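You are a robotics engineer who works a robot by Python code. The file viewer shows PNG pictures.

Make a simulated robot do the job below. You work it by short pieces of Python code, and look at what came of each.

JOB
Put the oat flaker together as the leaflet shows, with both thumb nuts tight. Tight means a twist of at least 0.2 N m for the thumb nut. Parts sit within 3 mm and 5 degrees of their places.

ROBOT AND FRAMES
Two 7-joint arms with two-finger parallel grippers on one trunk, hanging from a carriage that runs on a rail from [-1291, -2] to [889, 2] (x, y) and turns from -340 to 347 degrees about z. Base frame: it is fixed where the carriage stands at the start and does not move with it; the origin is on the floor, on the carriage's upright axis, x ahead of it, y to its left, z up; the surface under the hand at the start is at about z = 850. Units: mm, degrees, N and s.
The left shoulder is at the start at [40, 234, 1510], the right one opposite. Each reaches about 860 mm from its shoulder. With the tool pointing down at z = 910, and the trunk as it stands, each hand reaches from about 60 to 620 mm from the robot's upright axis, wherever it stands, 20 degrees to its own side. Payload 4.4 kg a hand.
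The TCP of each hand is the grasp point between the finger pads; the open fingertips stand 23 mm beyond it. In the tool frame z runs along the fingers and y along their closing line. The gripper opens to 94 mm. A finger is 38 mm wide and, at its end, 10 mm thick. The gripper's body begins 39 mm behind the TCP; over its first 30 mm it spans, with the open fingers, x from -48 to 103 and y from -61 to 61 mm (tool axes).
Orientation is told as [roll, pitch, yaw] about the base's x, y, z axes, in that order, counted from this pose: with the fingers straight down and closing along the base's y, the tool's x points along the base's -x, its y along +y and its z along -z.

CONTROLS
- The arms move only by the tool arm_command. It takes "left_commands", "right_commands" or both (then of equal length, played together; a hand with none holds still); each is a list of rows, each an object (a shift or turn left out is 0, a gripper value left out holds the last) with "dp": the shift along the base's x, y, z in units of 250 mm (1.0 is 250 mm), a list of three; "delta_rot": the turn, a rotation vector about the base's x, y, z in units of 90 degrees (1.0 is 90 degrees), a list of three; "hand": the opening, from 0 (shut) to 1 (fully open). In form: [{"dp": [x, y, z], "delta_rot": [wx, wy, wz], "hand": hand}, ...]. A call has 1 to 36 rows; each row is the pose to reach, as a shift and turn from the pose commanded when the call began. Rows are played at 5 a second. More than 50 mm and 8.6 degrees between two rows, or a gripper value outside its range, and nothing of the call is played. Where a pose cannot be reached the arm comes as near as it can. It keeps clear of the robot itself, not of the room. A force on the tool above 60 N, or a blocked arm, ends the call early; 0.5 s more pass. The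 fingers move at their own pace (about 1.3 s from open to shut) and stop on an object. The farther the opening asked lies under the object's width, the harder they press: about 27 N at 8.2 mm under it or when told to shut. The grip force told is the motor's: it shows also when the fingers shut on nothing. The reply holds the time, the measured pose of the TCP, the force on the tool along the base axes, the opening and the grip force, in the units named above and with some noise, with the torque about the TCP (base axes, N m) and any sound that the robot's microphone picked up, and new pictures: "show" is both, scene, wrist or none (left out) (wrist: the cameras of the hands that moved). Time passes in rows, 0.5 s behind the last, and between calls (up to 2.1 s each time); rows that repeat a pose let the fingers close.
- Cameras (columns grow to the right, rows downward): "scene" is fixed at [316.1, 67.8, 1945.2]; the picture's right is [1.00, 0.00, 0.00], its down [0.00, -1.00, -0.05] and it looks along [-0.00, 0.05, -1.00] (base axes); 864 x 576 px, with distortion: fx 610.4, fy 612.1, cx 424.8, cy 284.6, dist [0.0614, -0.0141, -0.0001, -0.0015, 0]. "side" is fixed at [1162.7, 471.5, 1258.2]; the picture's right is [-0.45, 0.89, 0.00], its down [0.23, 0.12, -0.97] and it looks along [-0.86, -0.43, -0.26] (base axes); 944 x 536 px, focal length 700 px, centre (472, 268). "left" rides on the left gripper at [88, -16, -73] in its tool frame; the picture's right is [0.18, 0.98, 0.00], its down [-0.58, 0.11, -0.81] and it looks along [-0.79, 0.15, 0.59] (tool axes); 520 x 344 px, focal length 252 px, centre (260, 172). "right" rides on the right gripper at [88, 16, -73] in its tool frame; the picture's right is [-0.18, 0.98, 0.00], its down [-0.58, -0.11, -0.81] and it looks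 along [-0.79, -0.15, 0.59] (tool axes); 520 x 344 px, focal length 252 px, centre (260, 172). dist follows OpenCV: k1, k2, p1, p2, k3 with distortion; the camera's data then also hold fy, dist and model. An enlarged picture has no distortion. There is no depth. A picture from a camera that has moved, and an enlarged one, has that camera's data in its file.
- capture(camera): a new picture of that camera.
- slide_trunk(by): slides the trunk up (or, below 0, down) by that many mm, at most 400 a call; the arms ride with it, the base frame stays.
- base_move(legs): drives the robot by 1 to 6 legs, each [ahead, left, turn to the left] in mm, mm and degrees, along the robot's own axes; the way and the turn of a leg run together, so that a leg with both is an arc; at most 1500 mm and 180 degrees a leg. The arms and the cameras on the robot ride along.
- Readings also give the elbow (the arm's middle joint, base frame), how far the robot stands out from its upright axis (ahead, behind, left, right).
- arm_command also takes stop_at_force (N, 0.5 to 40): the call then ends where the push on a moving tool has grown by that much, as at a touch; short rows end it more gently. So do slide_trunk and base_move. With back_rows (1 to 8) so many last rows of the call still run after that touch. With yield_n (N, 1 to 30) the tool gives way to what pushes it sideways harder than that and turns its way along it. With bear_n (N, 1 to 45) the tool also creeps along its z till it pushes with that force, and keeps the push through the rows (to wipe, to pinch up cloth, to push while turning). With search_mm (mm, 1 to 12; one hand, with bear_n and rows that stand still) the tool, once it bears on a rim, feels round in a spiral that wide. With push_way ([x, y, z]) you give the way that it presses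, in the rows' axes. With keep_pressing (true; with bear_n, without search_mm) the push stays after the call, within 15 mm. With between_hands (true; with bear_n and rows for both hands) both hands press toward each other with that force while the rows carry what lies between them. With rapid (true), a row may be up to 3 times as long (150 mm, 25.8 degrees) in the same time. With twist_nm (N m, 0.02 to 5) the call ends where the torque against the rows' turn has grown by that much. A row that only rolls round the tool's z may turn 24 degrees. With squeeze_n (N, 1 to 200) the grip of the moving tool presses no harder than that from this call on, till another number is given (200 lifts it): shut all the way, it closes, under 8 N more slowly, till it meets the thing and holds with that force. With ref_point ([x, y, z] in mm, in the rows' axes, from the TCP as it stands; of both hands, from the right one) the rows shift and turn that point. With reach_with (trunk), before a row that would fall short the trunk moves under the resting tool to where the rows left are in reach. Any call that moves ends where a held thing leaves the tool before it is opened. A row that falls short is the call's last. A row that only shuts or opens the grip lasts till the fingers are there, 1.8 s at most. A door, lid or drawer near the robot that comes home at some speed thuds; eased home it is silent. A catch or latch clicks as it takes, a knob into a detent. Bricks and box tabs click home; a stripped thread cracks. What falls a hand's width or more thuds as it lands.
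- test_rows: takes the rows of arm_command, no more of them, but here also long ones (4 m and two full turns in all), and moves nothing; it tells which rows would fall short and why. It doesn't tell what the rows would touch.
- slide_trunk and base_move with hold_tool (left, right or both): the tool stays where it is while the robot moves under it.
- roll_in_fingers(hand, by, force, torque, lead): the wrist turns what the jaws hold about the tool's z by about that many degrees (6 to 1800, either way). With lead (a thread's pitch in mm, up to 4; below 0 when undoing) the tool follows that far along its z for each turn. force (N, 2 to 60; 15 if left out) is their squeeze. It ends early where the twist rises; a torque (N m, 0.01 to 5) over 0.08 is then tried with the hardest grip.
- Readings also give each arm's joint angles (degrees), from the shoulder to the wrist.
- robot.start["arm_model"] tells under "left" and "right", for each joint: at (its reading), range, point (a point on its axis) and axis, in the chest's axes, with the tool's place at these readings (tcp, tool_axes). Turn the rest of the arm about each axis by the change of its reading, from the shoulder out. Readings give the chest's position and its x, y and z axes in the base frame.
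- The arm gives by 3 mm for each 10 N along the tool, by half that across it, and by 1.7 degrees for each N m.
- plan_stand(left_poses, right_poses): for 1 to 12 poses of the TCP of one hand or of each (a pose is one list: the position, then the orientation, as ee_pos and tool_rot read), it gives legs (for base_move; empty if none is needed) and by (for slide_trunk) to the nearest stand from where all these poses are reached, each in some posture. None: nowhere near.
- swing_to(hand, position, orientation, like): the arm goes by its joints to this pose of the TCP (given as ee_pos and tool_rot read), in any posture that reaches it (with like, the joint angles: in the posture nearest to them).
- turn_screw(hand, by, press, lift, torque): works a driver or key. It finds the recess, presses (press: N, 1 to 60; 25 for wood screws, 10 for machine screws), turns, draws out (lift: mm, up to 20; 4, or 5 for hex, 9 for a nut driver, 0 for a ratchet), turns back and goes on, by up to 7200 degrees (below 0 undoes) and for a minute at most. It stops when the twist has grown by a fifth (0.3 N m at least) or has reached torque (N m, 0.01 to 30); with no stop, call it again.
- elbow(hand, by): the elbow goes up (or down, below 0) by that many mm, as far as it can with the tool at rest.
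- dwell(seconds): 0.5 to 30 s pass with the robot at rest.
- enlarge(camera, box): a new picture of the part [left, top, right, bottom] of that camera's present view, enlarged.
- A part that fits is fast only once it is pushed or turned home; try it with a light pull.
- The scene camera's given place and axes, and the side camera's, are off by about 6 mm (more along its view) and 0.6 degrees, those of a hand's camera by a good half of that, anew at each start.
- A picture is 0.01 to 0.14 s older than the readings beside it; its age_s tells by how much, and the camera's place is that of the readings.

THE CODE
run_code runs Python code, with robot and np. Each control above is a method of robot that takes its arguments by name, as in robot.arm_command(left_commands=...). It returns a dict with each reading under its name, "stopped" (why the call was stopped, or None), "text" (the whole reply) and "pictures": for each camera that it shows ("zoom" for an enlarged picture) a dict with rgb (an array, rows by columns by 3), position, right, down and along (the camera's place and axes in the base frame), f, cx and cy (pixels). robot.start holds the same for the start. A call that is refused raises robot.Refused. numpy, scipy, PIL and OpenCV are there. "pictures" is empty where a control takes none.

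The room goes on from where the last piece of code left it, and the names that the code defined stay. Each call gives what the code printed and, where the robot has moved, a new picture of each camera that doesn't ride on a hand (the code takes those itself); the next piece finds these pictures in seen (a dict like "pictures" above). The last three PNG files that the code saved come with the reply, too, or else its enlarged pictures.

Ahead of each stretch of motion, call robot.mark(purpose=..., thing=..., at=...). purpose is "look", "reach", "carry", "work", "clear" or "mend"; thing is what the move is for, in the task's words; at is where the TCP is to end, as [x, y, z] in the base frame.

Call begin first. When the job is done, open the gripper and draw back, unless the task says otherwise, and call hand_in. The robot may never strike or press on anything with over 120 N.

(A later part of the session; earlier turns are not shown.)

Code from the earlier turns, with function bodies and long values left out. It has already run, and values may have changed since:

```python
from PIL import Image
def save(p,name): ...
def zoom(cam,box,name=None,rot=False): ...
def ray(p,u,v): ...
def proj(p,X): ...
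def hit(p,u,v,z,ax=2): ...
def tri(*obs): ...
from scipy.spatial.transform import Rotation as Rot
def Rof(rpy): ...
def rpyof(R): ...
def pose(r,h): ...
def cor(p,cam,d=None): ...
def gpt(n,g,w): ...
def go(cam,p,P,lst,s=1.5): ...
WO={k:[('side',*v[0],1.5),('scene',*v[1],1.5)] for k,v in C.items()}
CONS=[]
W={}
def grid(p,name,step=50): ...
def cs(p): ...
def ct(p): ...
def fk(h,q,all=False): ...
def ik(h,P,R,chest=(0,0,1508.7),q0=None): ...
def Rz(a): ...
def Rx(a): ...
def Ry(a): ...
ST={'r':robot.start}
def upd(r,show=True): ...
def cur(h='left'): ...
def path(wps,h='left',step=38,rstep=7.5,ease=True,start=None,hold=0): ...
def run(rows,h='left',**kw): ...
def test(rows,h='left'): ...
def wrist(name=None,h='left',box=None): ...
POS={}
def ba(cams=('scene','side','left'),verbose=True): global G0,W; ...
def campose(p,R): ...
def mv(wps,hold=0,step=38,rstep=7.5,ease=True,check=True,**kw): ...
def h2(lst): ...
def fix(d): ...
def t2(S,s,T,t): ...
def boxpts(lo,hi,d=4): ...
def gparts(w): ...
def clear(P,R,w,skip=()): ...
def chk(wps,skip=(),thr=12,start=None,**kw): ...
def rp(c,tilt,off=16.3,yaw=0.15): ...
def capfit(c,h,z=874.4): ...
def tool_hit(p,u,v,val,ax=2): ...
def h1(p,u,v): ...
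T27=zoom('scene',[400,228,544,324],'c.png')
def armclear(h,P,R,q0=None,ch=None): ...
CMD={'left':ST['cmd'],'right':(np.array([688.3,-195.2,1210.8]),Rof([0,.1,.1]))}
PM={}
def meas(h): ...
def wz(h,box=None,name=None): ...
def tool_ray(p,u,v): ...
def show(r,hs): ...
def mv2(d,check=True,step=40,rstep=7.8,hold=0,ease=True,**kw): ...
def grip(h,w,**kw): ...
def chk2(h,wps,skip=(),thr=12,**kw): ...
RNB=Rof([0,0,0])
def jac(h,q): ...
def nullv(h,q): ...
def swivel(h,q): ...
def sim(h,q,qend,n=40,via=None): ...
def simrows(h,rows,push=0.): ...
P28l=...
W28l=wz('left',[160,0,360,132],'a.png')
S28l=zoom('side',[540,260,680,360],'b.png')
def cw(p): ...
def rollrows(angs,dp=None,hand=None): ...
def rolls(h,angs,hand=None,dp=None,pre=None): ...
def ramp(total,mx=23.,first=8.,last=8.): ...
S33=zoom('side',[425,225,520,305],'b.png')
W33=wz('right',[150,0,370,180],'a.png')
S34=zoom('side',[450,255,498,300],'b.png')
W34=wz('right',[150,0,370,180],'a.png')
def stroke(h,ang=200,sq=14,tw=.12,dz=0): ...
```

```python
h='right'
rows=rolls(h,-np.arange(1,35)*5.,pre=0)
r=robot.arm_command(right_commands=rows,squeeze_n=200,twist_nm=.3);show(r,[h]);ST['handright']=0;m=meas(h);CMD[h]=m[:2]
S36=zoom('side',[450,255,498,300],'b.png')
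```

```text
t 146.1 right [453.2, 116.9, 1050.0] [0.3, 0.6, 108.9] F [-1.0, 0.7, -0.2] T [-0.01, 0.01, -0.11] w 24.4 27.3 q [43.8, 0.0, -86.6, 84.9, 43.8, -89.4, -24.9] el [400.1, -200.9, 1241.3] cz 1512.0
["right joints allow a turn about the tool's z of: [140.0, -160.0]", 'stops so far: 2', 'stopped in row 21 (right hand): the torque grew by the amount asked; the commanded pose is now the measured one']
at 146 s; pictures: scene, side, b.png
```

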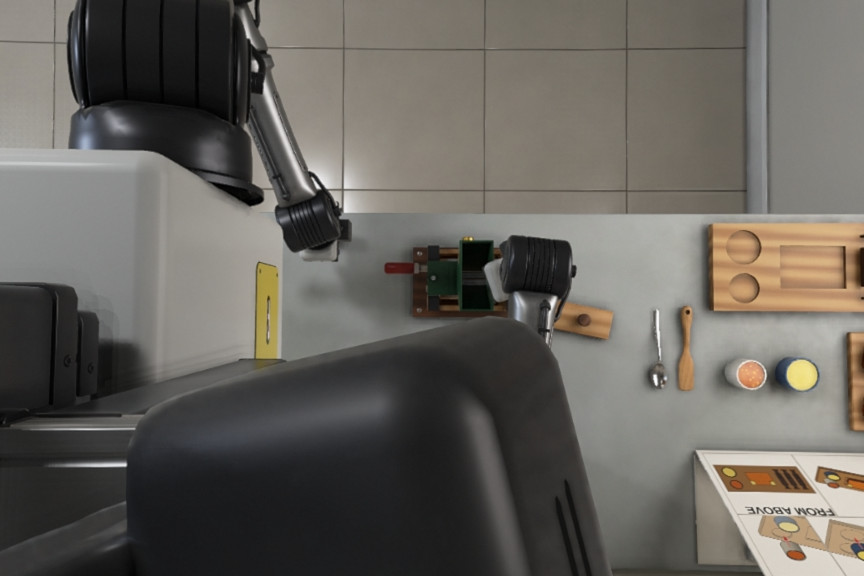

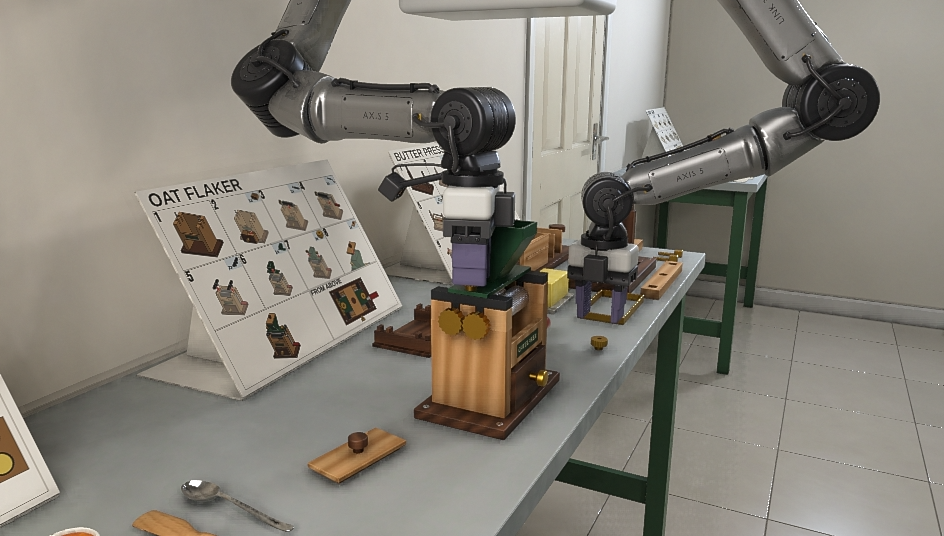

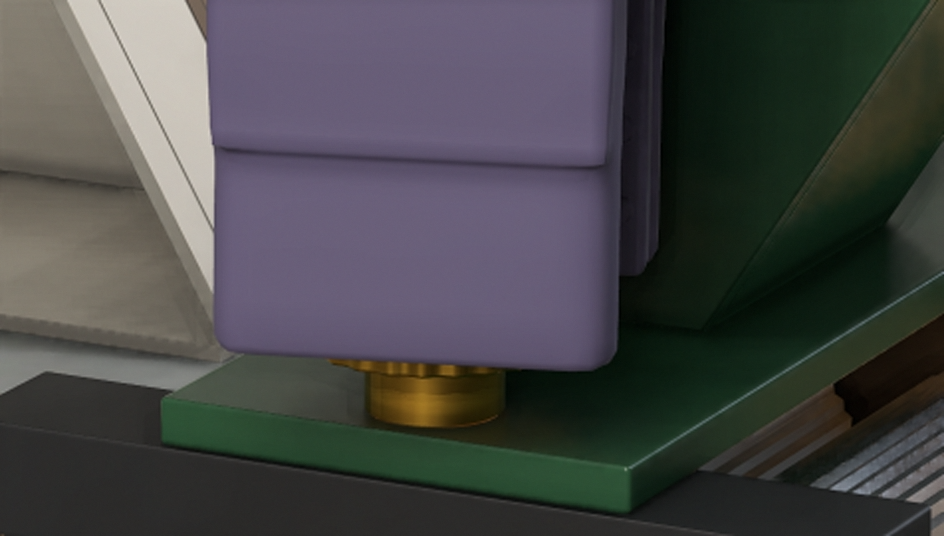

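```python
def nudge(h,a,n=3):
    rows=rolls(h,list(-a*np.arange(1,n+1)/n)+[-a]*2)
    r=robot.arm_command(**{h+'_commands':rows});show(r,[h]);m=meas(h)
    CMD[h]=(CMD[h][0],Rot.from_rotvec(CMD[h][1][:,2]*np.radians(a)).as_matrix()@CMD[h][1]);return r
r=nudge('right',3)
```

```text
t 147.5 right [453.3, 116.8, 1050.0] [0.3, 0.6, 106.5] F [0.0, 0.9, 0.4] T [0.0, 0.11, 0.21] w 24.3 27.4 q [43.4, 0.0, -86.1, 85.0, 43.3, -89.7, -22.7] el [397.7, -202.0, 1241.7] cz 1511.9
["right joints allow a turn about the tool's z of: [140.0, -170.0]", 'stops so far: 2']
at 148 s; pictures: scene, side
```

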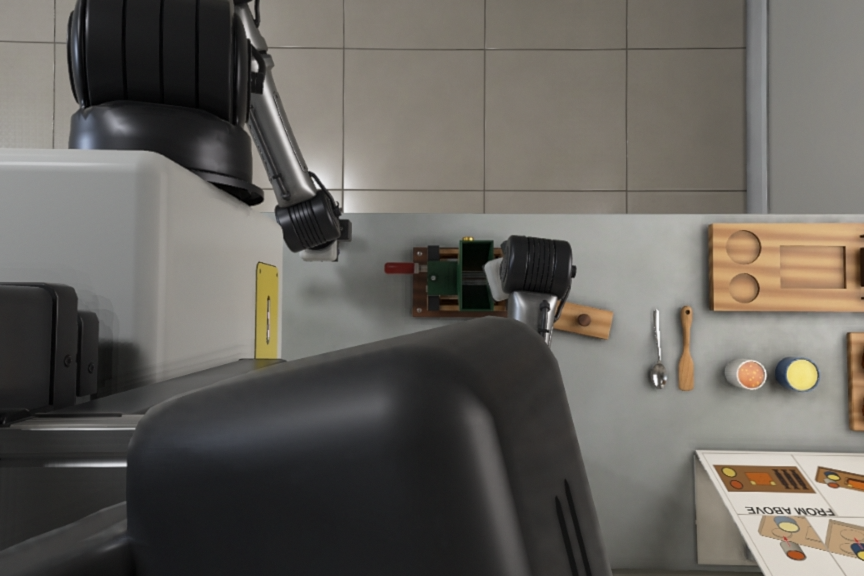

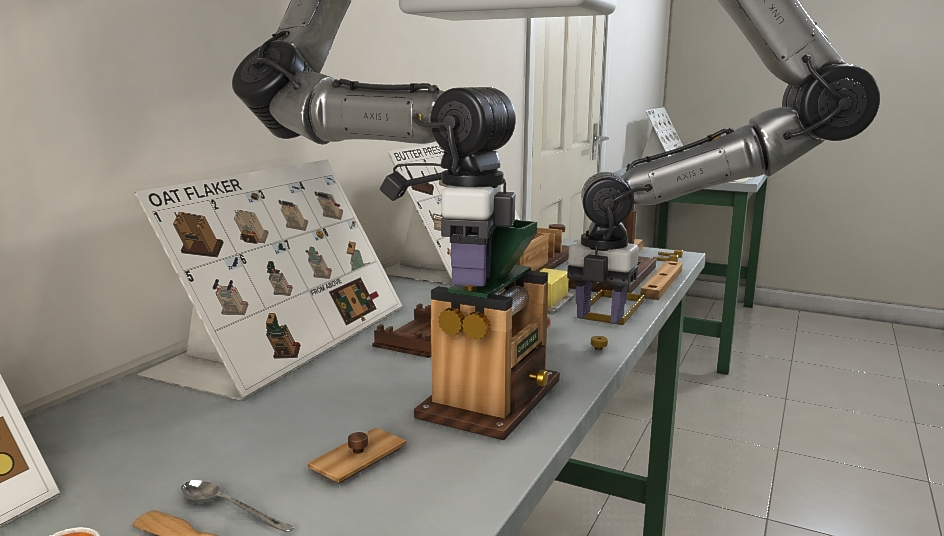

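```python
r=nudge('right',6,4)
```

```text
t 148.8 right [453.3, 116.7, 1050.2] [0.2, 0.6, 100.5] F [0.9, 0.3, 0.2] T [0.02, -0.12, 0.22] w 24.7 27.7 q [42.4, -0.1, -84.8, 85.0, 42.1, -90.4, -17.6] el [396.3, -201.8, 1238.1] cz 1512.0
["right joints allow a turn about the tool's z of: [130.0, -170.0]", 'stops so far: 2']
at 149 s; pictures: scene, side
```

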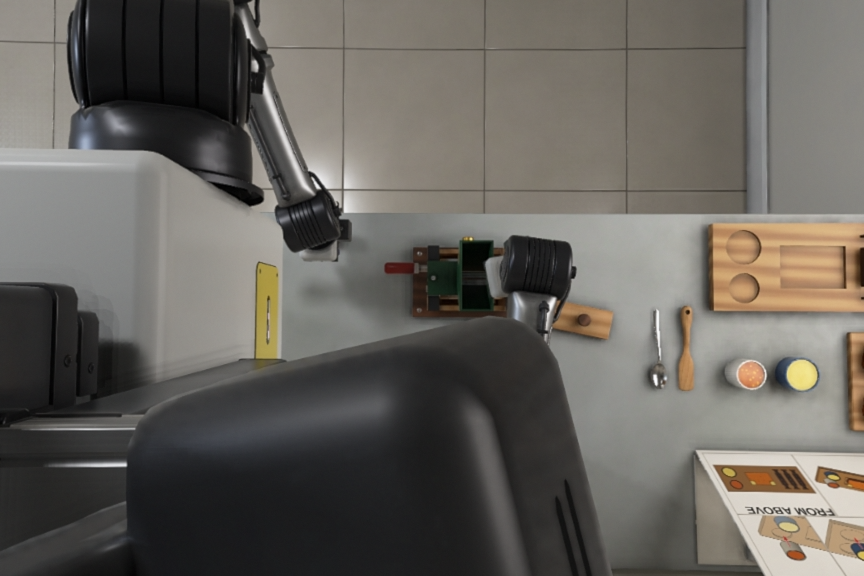

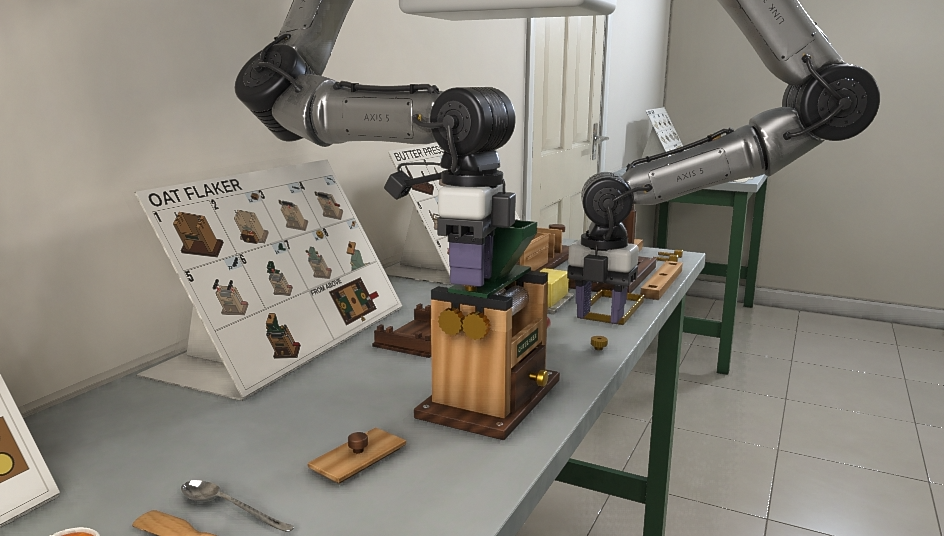

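```python
A=wz('right',[215,85,305,160],'a.png');Sa=zoom('side',[455,270,490,295])
r=nudge('right',6,4)
B=wz('right',[215,85,305,160],'b.png');Sb=zoom('side',[455,270,490,295])
Image.fromarray(np.vstack([Sa['rgb'],Sb['rgb']]).astype(np.uint8)).save('c.png')
```

```text
t 150.1 right [453.4, 116.9, 1050.4] [0.1, 0.6, 94.6] F [1.2, 0.8, -0.1] T [0.01, 0.01, 0.16] w 24.8 27.0 q [41.4, -0.2, -83.5, 85.0, 41.0, -91.2, -12.6] el [388.1, -200.2, 1230.7] cz 1512.0
["right joints allow a turn about the tool's z of: [120.0, -180.0]", 'stops so far: 2']
at 150 s; pictures: scene, side, a.png, b.png, c.png
```

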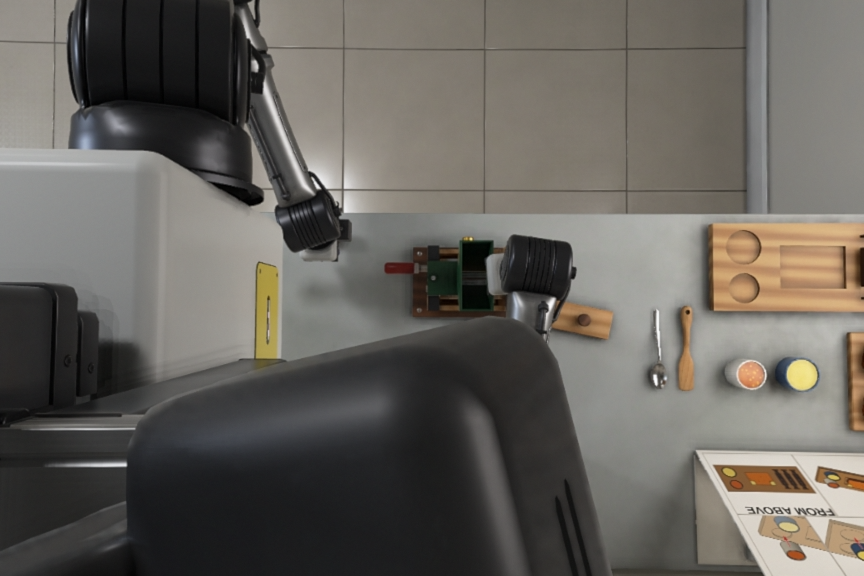

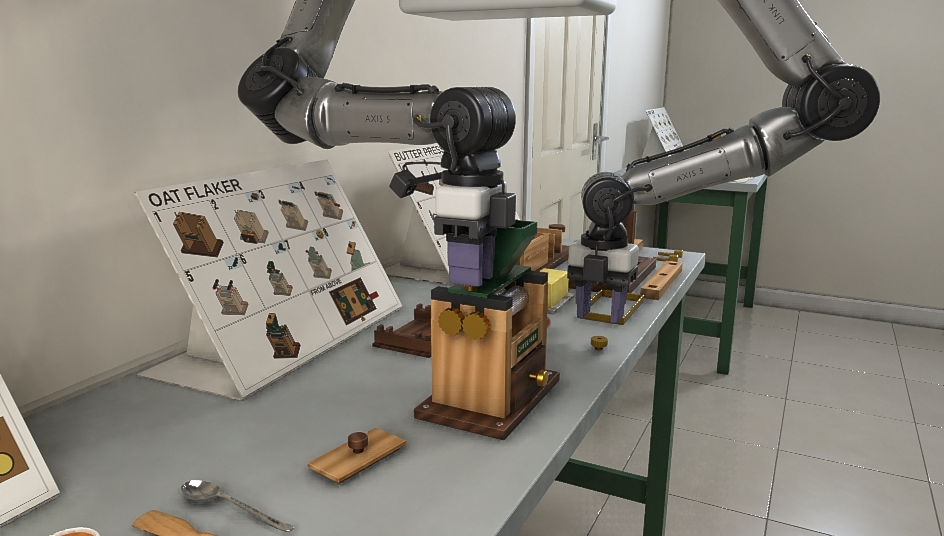

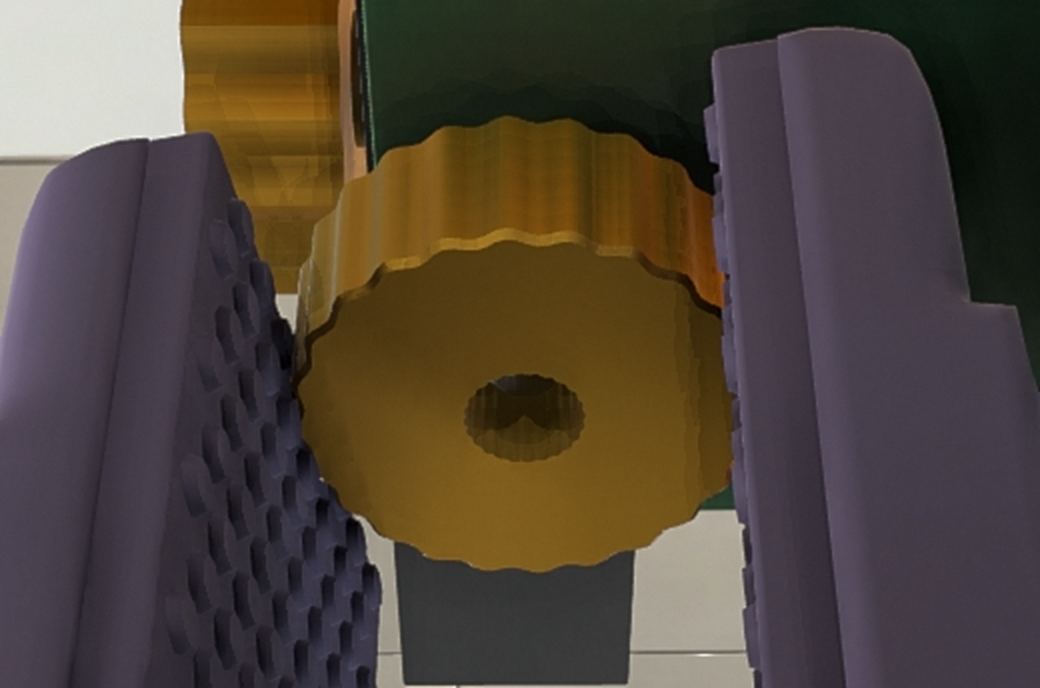

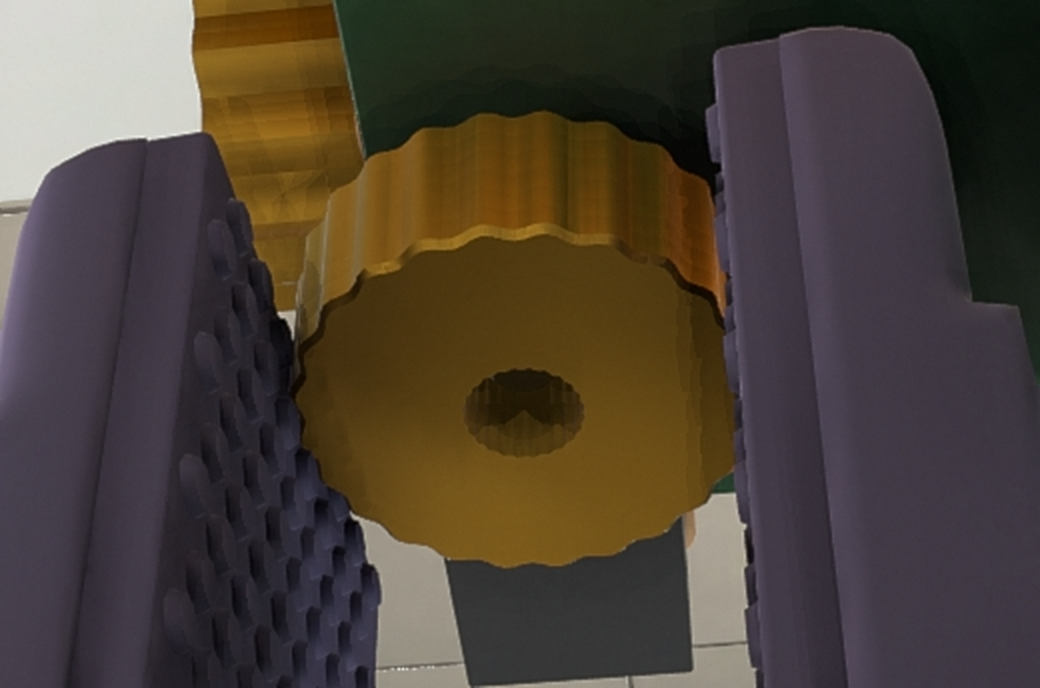

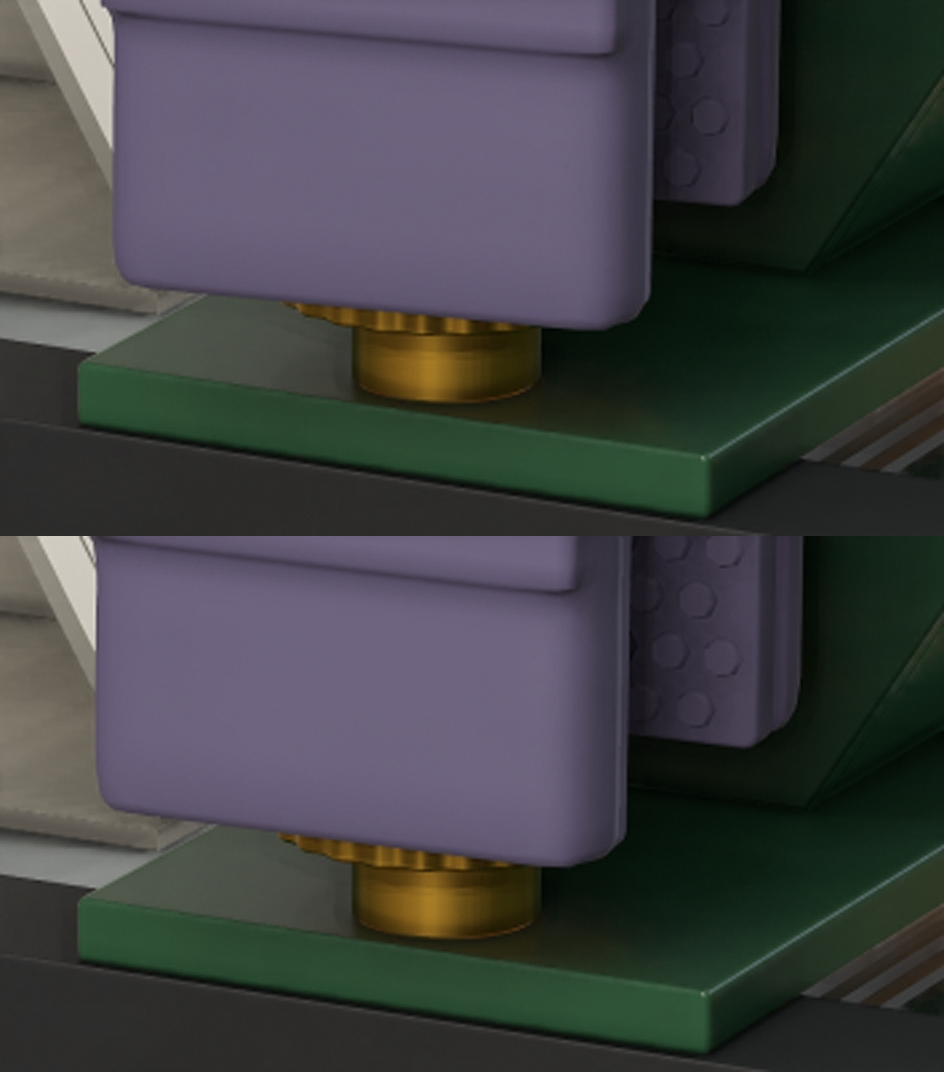

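```python
WO['nutB']+=[('left',W28l,470/2,407/2,.8),('side',S28l,414,421,1)]
go('side',S28l,P28l,[(('rail',-1,-1,'b'),269,73),(('rail',-1,1,'a'),480,101),(('rail',-1,1,'b'),544,108),(('tip',-1,-1),327,312)],1.5)
ba(('scene','side','left','right'),verbose=False);CMD['left']=(P28l[0]+POS[id(P28l)],P28l[1]);print(CMD['left'][0],W['nutB'])
P,R=CMD['right'];ST['held']=0
wr=[(P+[1,0,22],R,30),([560,50,1100],R,40),([715,-72,1090],R,50)]
rows=path(wr,h='right',start=(P,R,30),step=45)
for push in (0,6):
    o=simrows('right',rows,push);print(push,[e.round(0).tolist() for _,e,_ in o],o[-1][2])
```

```text
side ('tip', -1, -1) [ 5.7 -0.6]
cost 41.7 438
scene [7.46, 1.02, 0.01, -0.43, -0.15, -0.36]
side [0.72, 1.15, -0.82, -0.13, 0.05, -0.18]
left [5.18, 1.94, 3.84, -0.13, 0.05, 0.1]
right [0.18, 1.34, -5.63, 0.05, 0.07, 0.07]
[155.2 189.3 924.7] [156.  190.  866.6]
0 [[396.0, -203.0, 1239.0], [404.0, -210.0, 1246.0], [415.0, -225.0, 1257.0], [426.0, -241.0, 1269.0], [433.0, -252.0, 1278.0], [439.0, -260.0, 1286.0], [444.0, -266.0, 1295.0], [450.0, -270.0, 1303.0], [455.0, -269.0, 1311.0], [460.0, -266.0, 1318.0], [462.0, -264.0, 1321.0]] [ 57.8   9.  -71.1  53.6  56.5 -81.4 -52.7]
6 [[396.0, -203.0, 1239.0], [404.0, -210.0, 1246.0], [415.0, -225.0, 1257.0], [426.0, -241.0, 1269.0], [433.0, -252.0, 1278.0], [439.0, -260.0, 1286.0], [444.0, -266.0, 1295.0], [450.0, -270.0, 1303.0], [455.0, -269.0, 1311.0], [460.0, -266.0, 1318.0], [462.0, -264.0, 1321.0]] [ 57.8   9.  -71.1  53.6  56.5 -81.4 -52.7]
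at 150 s; pictures: none, as the robot has not moved
```

```python
robot.mark(purpose='clear',thing='thumb nut',at=[715,-72,1090])
r=grip('right',29.6)
r=mv2({'right':wr},step=45)
SN=zoom('side',[425,205,545,315],'c.png')
robot.mark(purpose='reach',thing='second thumb nut',at=(W['nutB']+[0,0,15]).tolist())
r=mv2({'left':[(W['nutB']+[0,0,15],RNB,36)]},step=22)
r=grip('left',0)
P37=PM['left'];W37=wz('left',[180,60,340,166],'a.png');S37=zoom('side',[555,290,645,360],'b.png')
```

```text
t 151.5 right [453.4, 117.0, 1050.1] [0.1, 0.6, 94.2] F [-0.6, 0.0, 0.2] T [-0.03, 0.0, 0.01] w 29.9 0.0 q [41.2, -0.2, -83.4, 85.0, 40.9, -91.3, -12.1] el [386.5, -201.5, 1231.6] cz 1512.0
["right joints allow a turn about the tool's z of: [120.0, -180.0]", 'stops so far: 2']
t 154.2 right [716.0, -70.9, 1088.5] [0.1, 0.7, 94.2] F [0.0, -0.4, 0.4] T [-0.02, 0.01, -0.02] w 49.4 0.0 q [57.2, 8.6, -69.9, 53.1, 55.3, -81.8, -52.7] el [460.0, -261.2, 1318.4] cz 1512.0
["right joints allow a turn about the tool's z of: [260.0, -120.0]", 'stops so far: 2']
  rows 11 meas-cmd [ 0.9  1.2 -1.2]
t 155.4 left [157.0, 190.1, 881.8] [0.1, 0.1, -0.2] F [-0.1, -0.4, 0.0] T [0.01, -0.01, 0.0] w 36.3 0.0 q [-18.1, 39.3, -62.5, 106.6, 0.3, -64.0, 68.6] el [57.5, 449.0, 1212.9] cz 1512.0
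["left joints allow a turn about the tool's z of: [300.0, -170.0]", 'stops so far: 2']
  rows 4 meas-cmd [ 1.1 -0.9 -0.1]
t 156.1 left [157.0, 190.2, 881.7] [0.1, 0.1, -0.2] F [-0.4, 0.3, 0.4] T [-0.01, 0.02, 0.01] w 24.7 27.2 q [-18.1, 39.3, -62.5, 106.6, 0.3, -64.0, 68.6] el [57.5, 449.0, 1212.9] cz 1512.0
["left joints allow a turn about the tool's z of: [300.0, -170.0]", 'stops so far: 2']
at 156 s; pictures: scene, side, c.png, a.png, b.png
```

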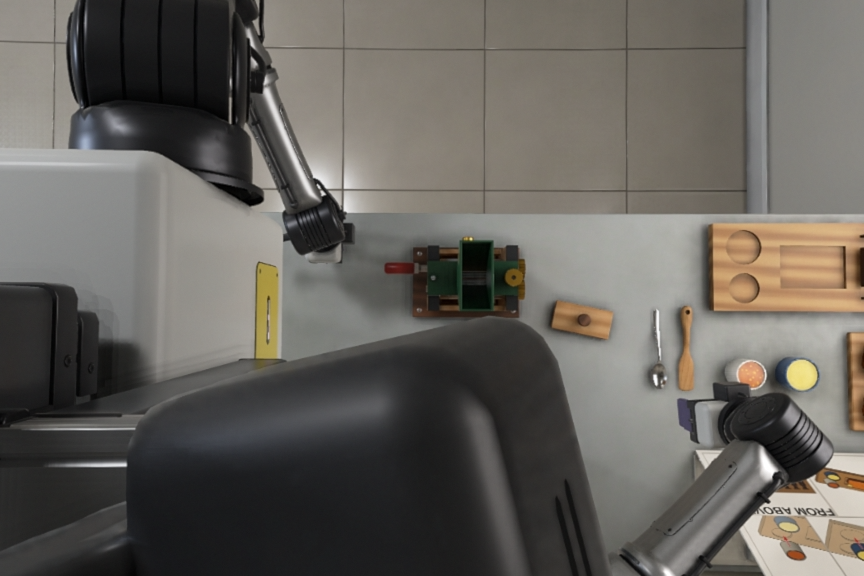

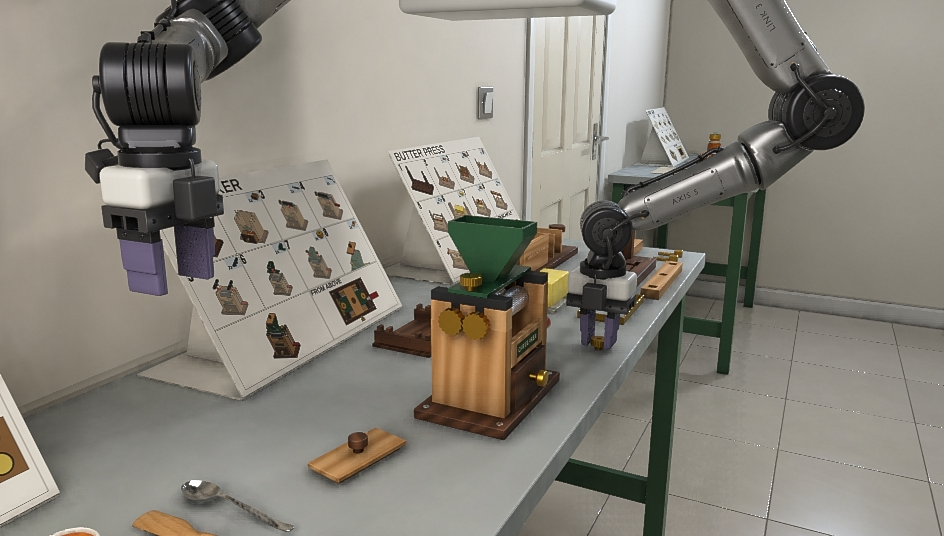

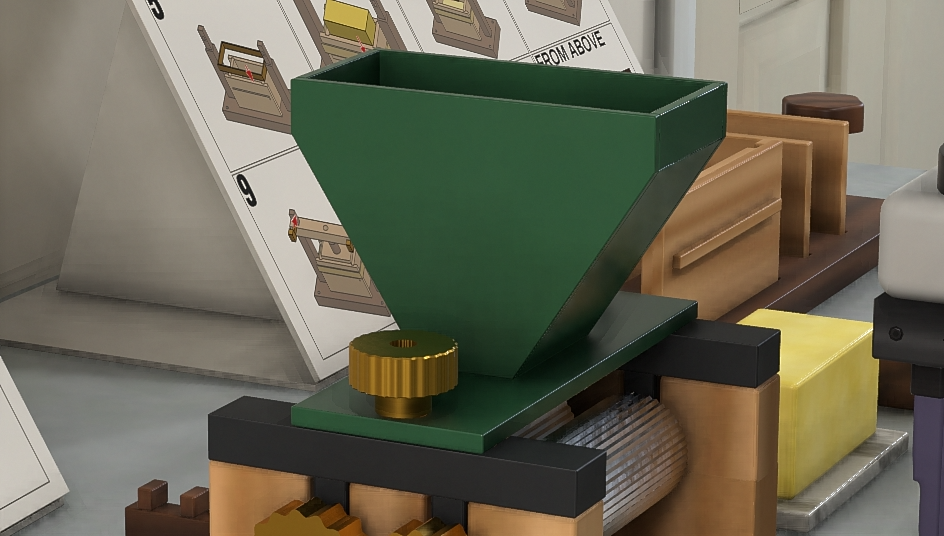

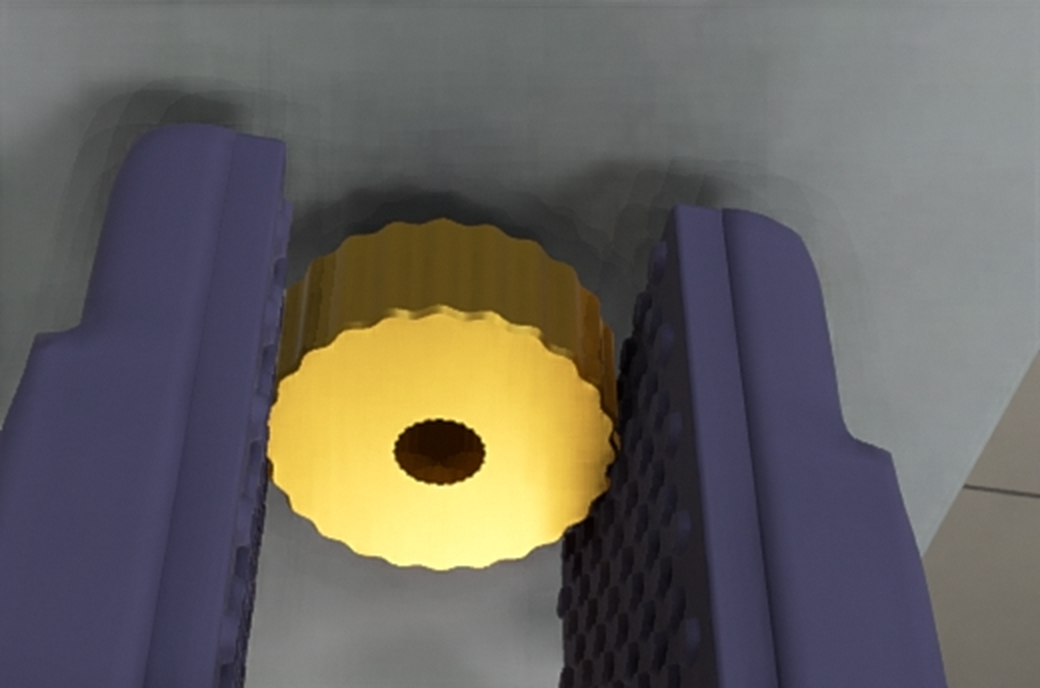

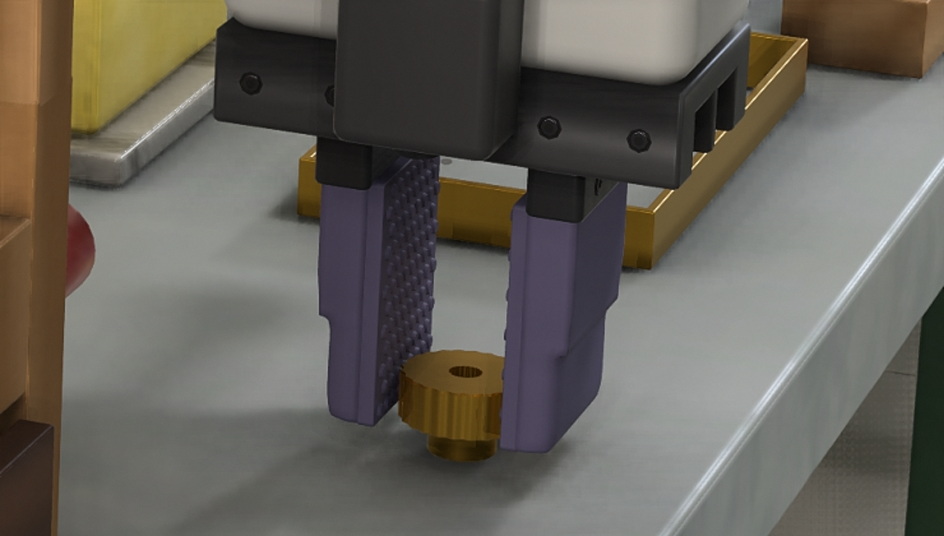

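```python
for z in (14.5,15,15.5): print(tool_hit(W37,440/2,452/2,z),tool_hit(W37,443/2,308/2,z),tool_hit(W37,440/2,570/2,z))
ST['held']=25;sm=W['stud-']
wl=[([162,186,945],Rof([0,0,4]),None),([240,142,1035],Rof([0,0,28]),None),([305,119,1077],Rof([0,0,48]),None),([331,115,1077],Rof([0,0,57]),None),([sm[0],sm[1],1065],Rof([0,0,60]),None)]
chk2('left',wl,step=42,skip=('nutB',))
robot.mark(purpose='carry',thing='second thumb nut',at=[sm[0],sm[1],1058])
r=mv2({'left':wl},step=42)
if r:
    P38=PM['left'];W38=wz('left',[130,0,370,180],'a.png');S38=zoom('side',[465,205,560,290],'b.png');T38=zoom('scene',[380,228,524,324],'c.png')
```

```text
[ 0.6 -0.4 14.5] [13.7 -2.1 14.5] [-12.2   1.5  14.5]
[ 0.1 -0.3 15. ] [13.3 -2.  15. ] [-12.7   1.5  15. ]
[-0.4 -0.3 15.5] [12.9 -2.  15.5] [-13.3   1.6  15.5]
9 [ 331.7  114.9 1076.3] [(5.4, 'fing-1', 'hopper'), (8.4, 'tip-1', 'hopper')] [(116, 'hopper'), (163, 'stud-')]
10 [ 333.8  114.7 1065. ] [(3.4, 'fing-1', 'hopper'), (4.5, 'kn-1', 'hopper')] [(105, 'hopper'), (154, 'stud-')]
checked 11 [ -11.   17.  -37.  128.    7. -109.  102.]
t 158.8 left [334.5, 115.7, 1065.3] [-0.1, -0.4, 60.2] F [0.0, 0.3, -0.4] T [-0.02, -0.02, -0.01] w 24.7 27.0 q [-10.3, 17.3, -37.7, 128.1, 7.0, -109.1, 102.8] el [97.8, 326.8, 1150.8] cz 1512.0
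["left joints allow a turn about the tool's z of: [360.0, -90.0]", 'stops so far: 2']
  rows 11 meas-cmd [ 0.3  0.5 -0.2]
at 159 s; pictures: scene, side, a.png, b.png, c.png
```

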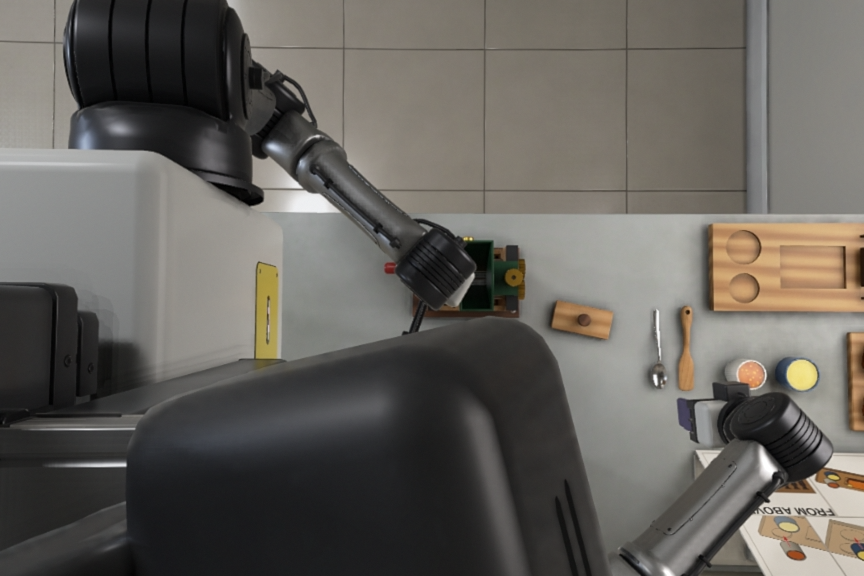

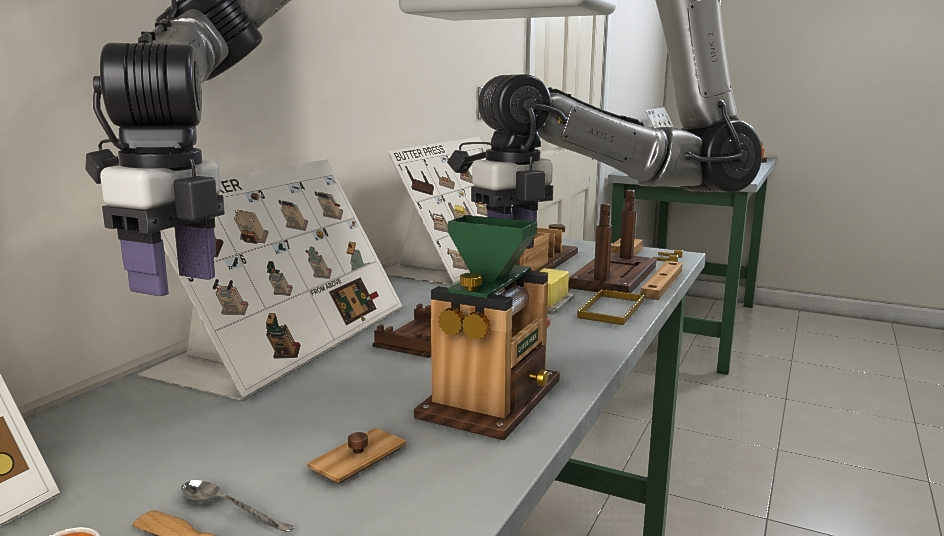

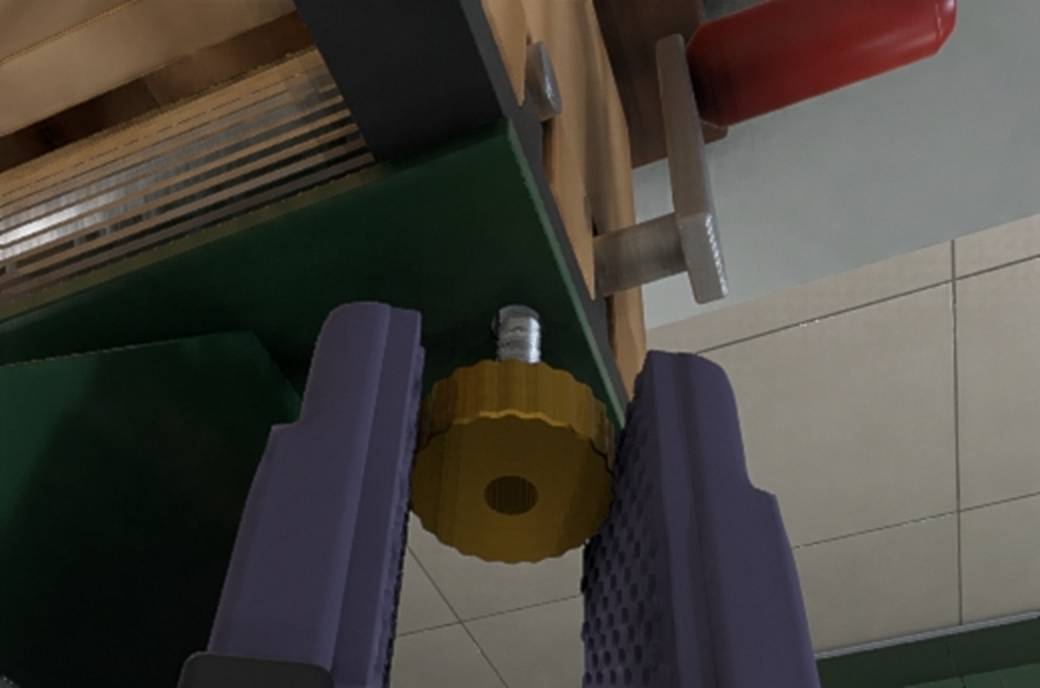

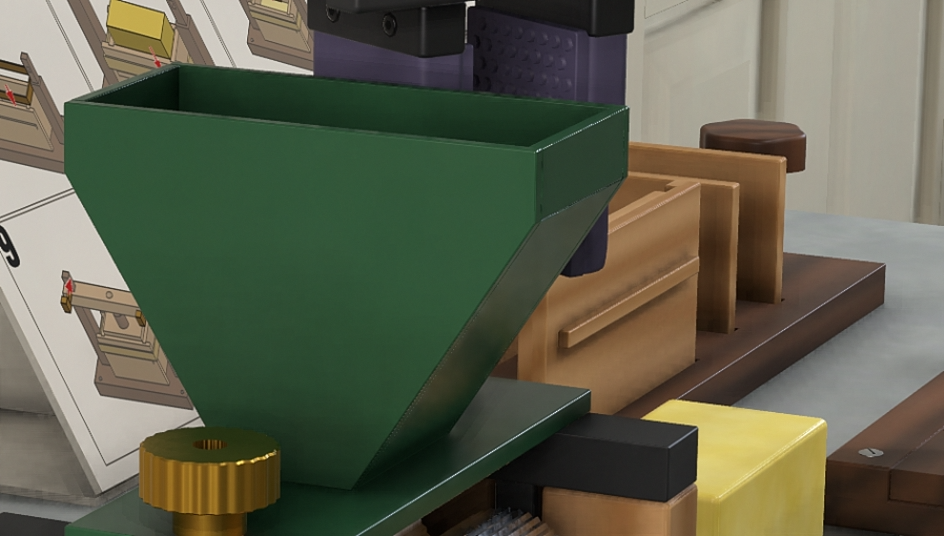

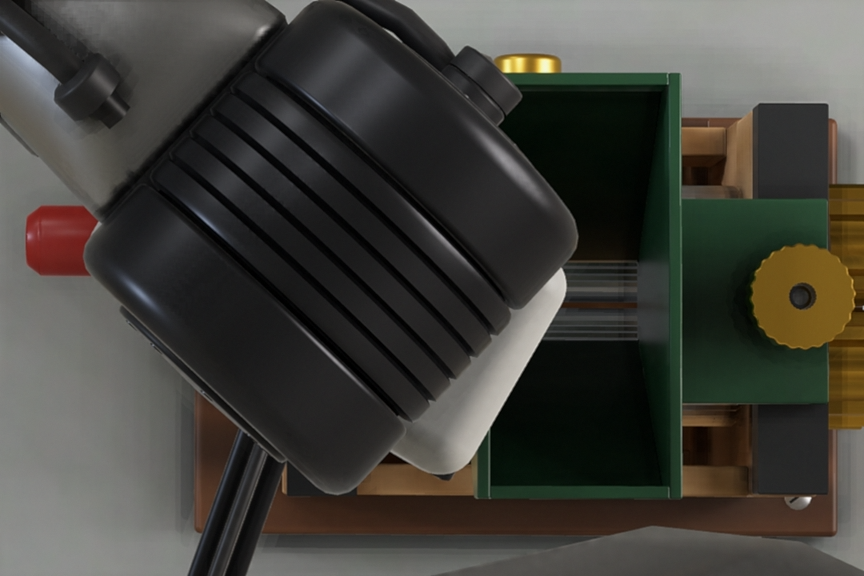

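```python
W38b=wz('left',[225,55,315,125],'a.png');S38b=zoom('side',[480,175,560,230],'b.png')
WO['pl--']=[('scene',T27,165,402,2),('left',W38,510/2,137/2,1.2)]
CONS.append(lambda w:[(w['pl--'][2]-w['pl++'][2])/.3])
go('side',S38,P38,[(('kn',1,-1),332,10),(('kn',-1,-1),390,24)],2)
ba(('scene','side','left','right'),verbose=False);Pt=P38[0]+POS[id(P38)];print(Pt,W['pl--'],W['stud-'])
print('stud foot',hit(cw(W38),517/2,327/2,1016.5),'nut',Pt+P38[1]@tool_hit(W38,511/2,495/2,15.1))
```

```text
side ('tip', -1, -1) [ 5.7 -0.6]
cost 42.1 450
scene [7.56, 0.88, 0.03, -0.44, -0.16, -0.36]
side [0.7, 1.06, -0.82, -0.14, 0.06, -0.19]
left [5.18, 1.95, 3.82, -0.13, 0.05, 0.1]
right [0.18, 1.34, -5.64, 0.05, 0.07, 0.07]
[ 334.   114.9 1064.9] [ 325.3   88.7 1016.6] [ 333.8  114.8 1029.5]
stud foot [ 334.2  114.2 1016.5] nut [ 334.3  114.9 1049.8]
at 159 s; pictures: a.png, b.png
```

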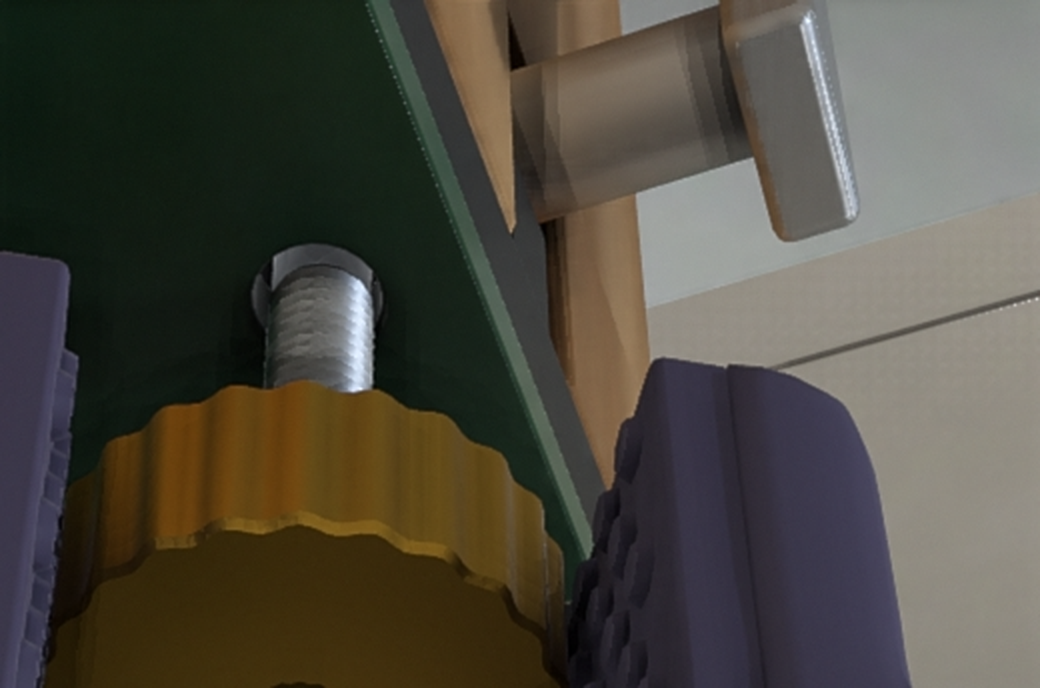

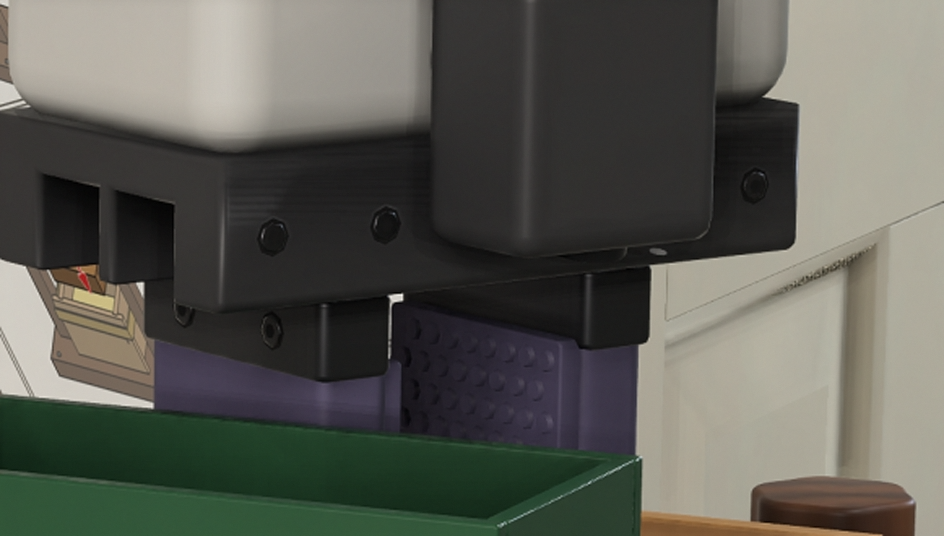

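```python
go('side',S38b,P38,[(('rail',-1,-1,'b'),273,236),(('rail',-1,-1,'a'),386,224),(('rail',-1,1,'b'),755,185)],3)
ba(('scene','side','left','right'),verbose=False);Pt=P38[0]+POS[id(P38)]
foot=hit(cw(W38b),321/2,302/2,1016.55);nut=Pt+P38[1]@tool_hit(W38,511/2,495/2,15.1);print(Pt,foot,nut,W['stud-'])
dd=(W['stud-']+foot)/2-nut;dd[2]=0;print(dd)
P,R=CMD['left'];R2=Rot.from_rotvec(.5*Rot.from_matrix(R@P38[1].T).as_rotvec()).as_matrix()@R
r=mv2({'left':[(P+dd+[0,0,-2],R2,None),(P+dd+[0,0,-15],R2,None)]},step=1.8,stop_at_force=3)
P39=PM['left'];W39=wz('left',[130,0,370,180],'a.png');print(P39[0]-P38[0])
angs=-np.cumsum([4]+[8.3]*32+[4]);rows=rollrows(angs,dp=[0,0,0])
print(robot.test_rows(left_commands=rows)['text'])
for _,el,q in simrows('left',rows)[::6]: print(el.round(0),q.round(0))
```

```text
side ('tip', -1, -1) [ 5.7 -0.6]
cost 42.1 456
scene [7.57, 0.87, 0.04, -0.44, -0.16, -0.36]
side [0.7, 1.09, -0.82, -0.14, 0.06, -0.19]
left [5.18, 1.95, 3.82, -0.13, 0.05, 0.1]
right [0.18, 1.34, -5.64, 0.05, 0.07, 0.07]
[ 334.   114.9 1065. ] [ 334.   114.3 1016.5] [ 334.3  114.9 1049.9] [ 333.8  114.8 1029.5]
[-0.4 -0.3  0. ]
t 161.3 left [334.2, 115.4, 1054.4] [0.1, 0.3, 60.1] F [-0.1, 0.1, 0.6] T [0.02, 0.04, -0.01] w 24.6 26.9 q [-10.9, 17.4, -37.2, 126.2, 7.5, -106.9, 102.3] el [95.1, 324.8, 1148.8] cz 1512.0
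["left joints allow a turn about the tool's z of: [360.0, -90.0]", 'stops so far: 2', "stopped in row 10 (left hand): the force on the tool changed by as much as was asked; the commanded pose now lies on the row's line, as far along as the tool got"]
  meas [ 334.4  115.6 1053.3]
[  0.2   0.4 -11.5]
every row is in reach
[ 101.  334. 1152.] [ -10.   18.  -38.  126.    8. -107.  100.]
[ 166.  392. 1172.] [   1.   29.  -53.  126.   19. -103.   66.]
[ 227.  423. 1199.] [ 13.  35. -67. 126.  26. -98.  30.]
[ 280.  438. 1229.] [ 26.  37. -81. 126.  30. -93. -10.]
[ 328.  440. 1260.] [ 37.  38. -95. 126.  34. -87. -51.]
[ 374.  432. 1294.] [  49.   36. -108.  126.   37.  -80.  -92.]
at 161 s; pictures: scene, side, a.png
```

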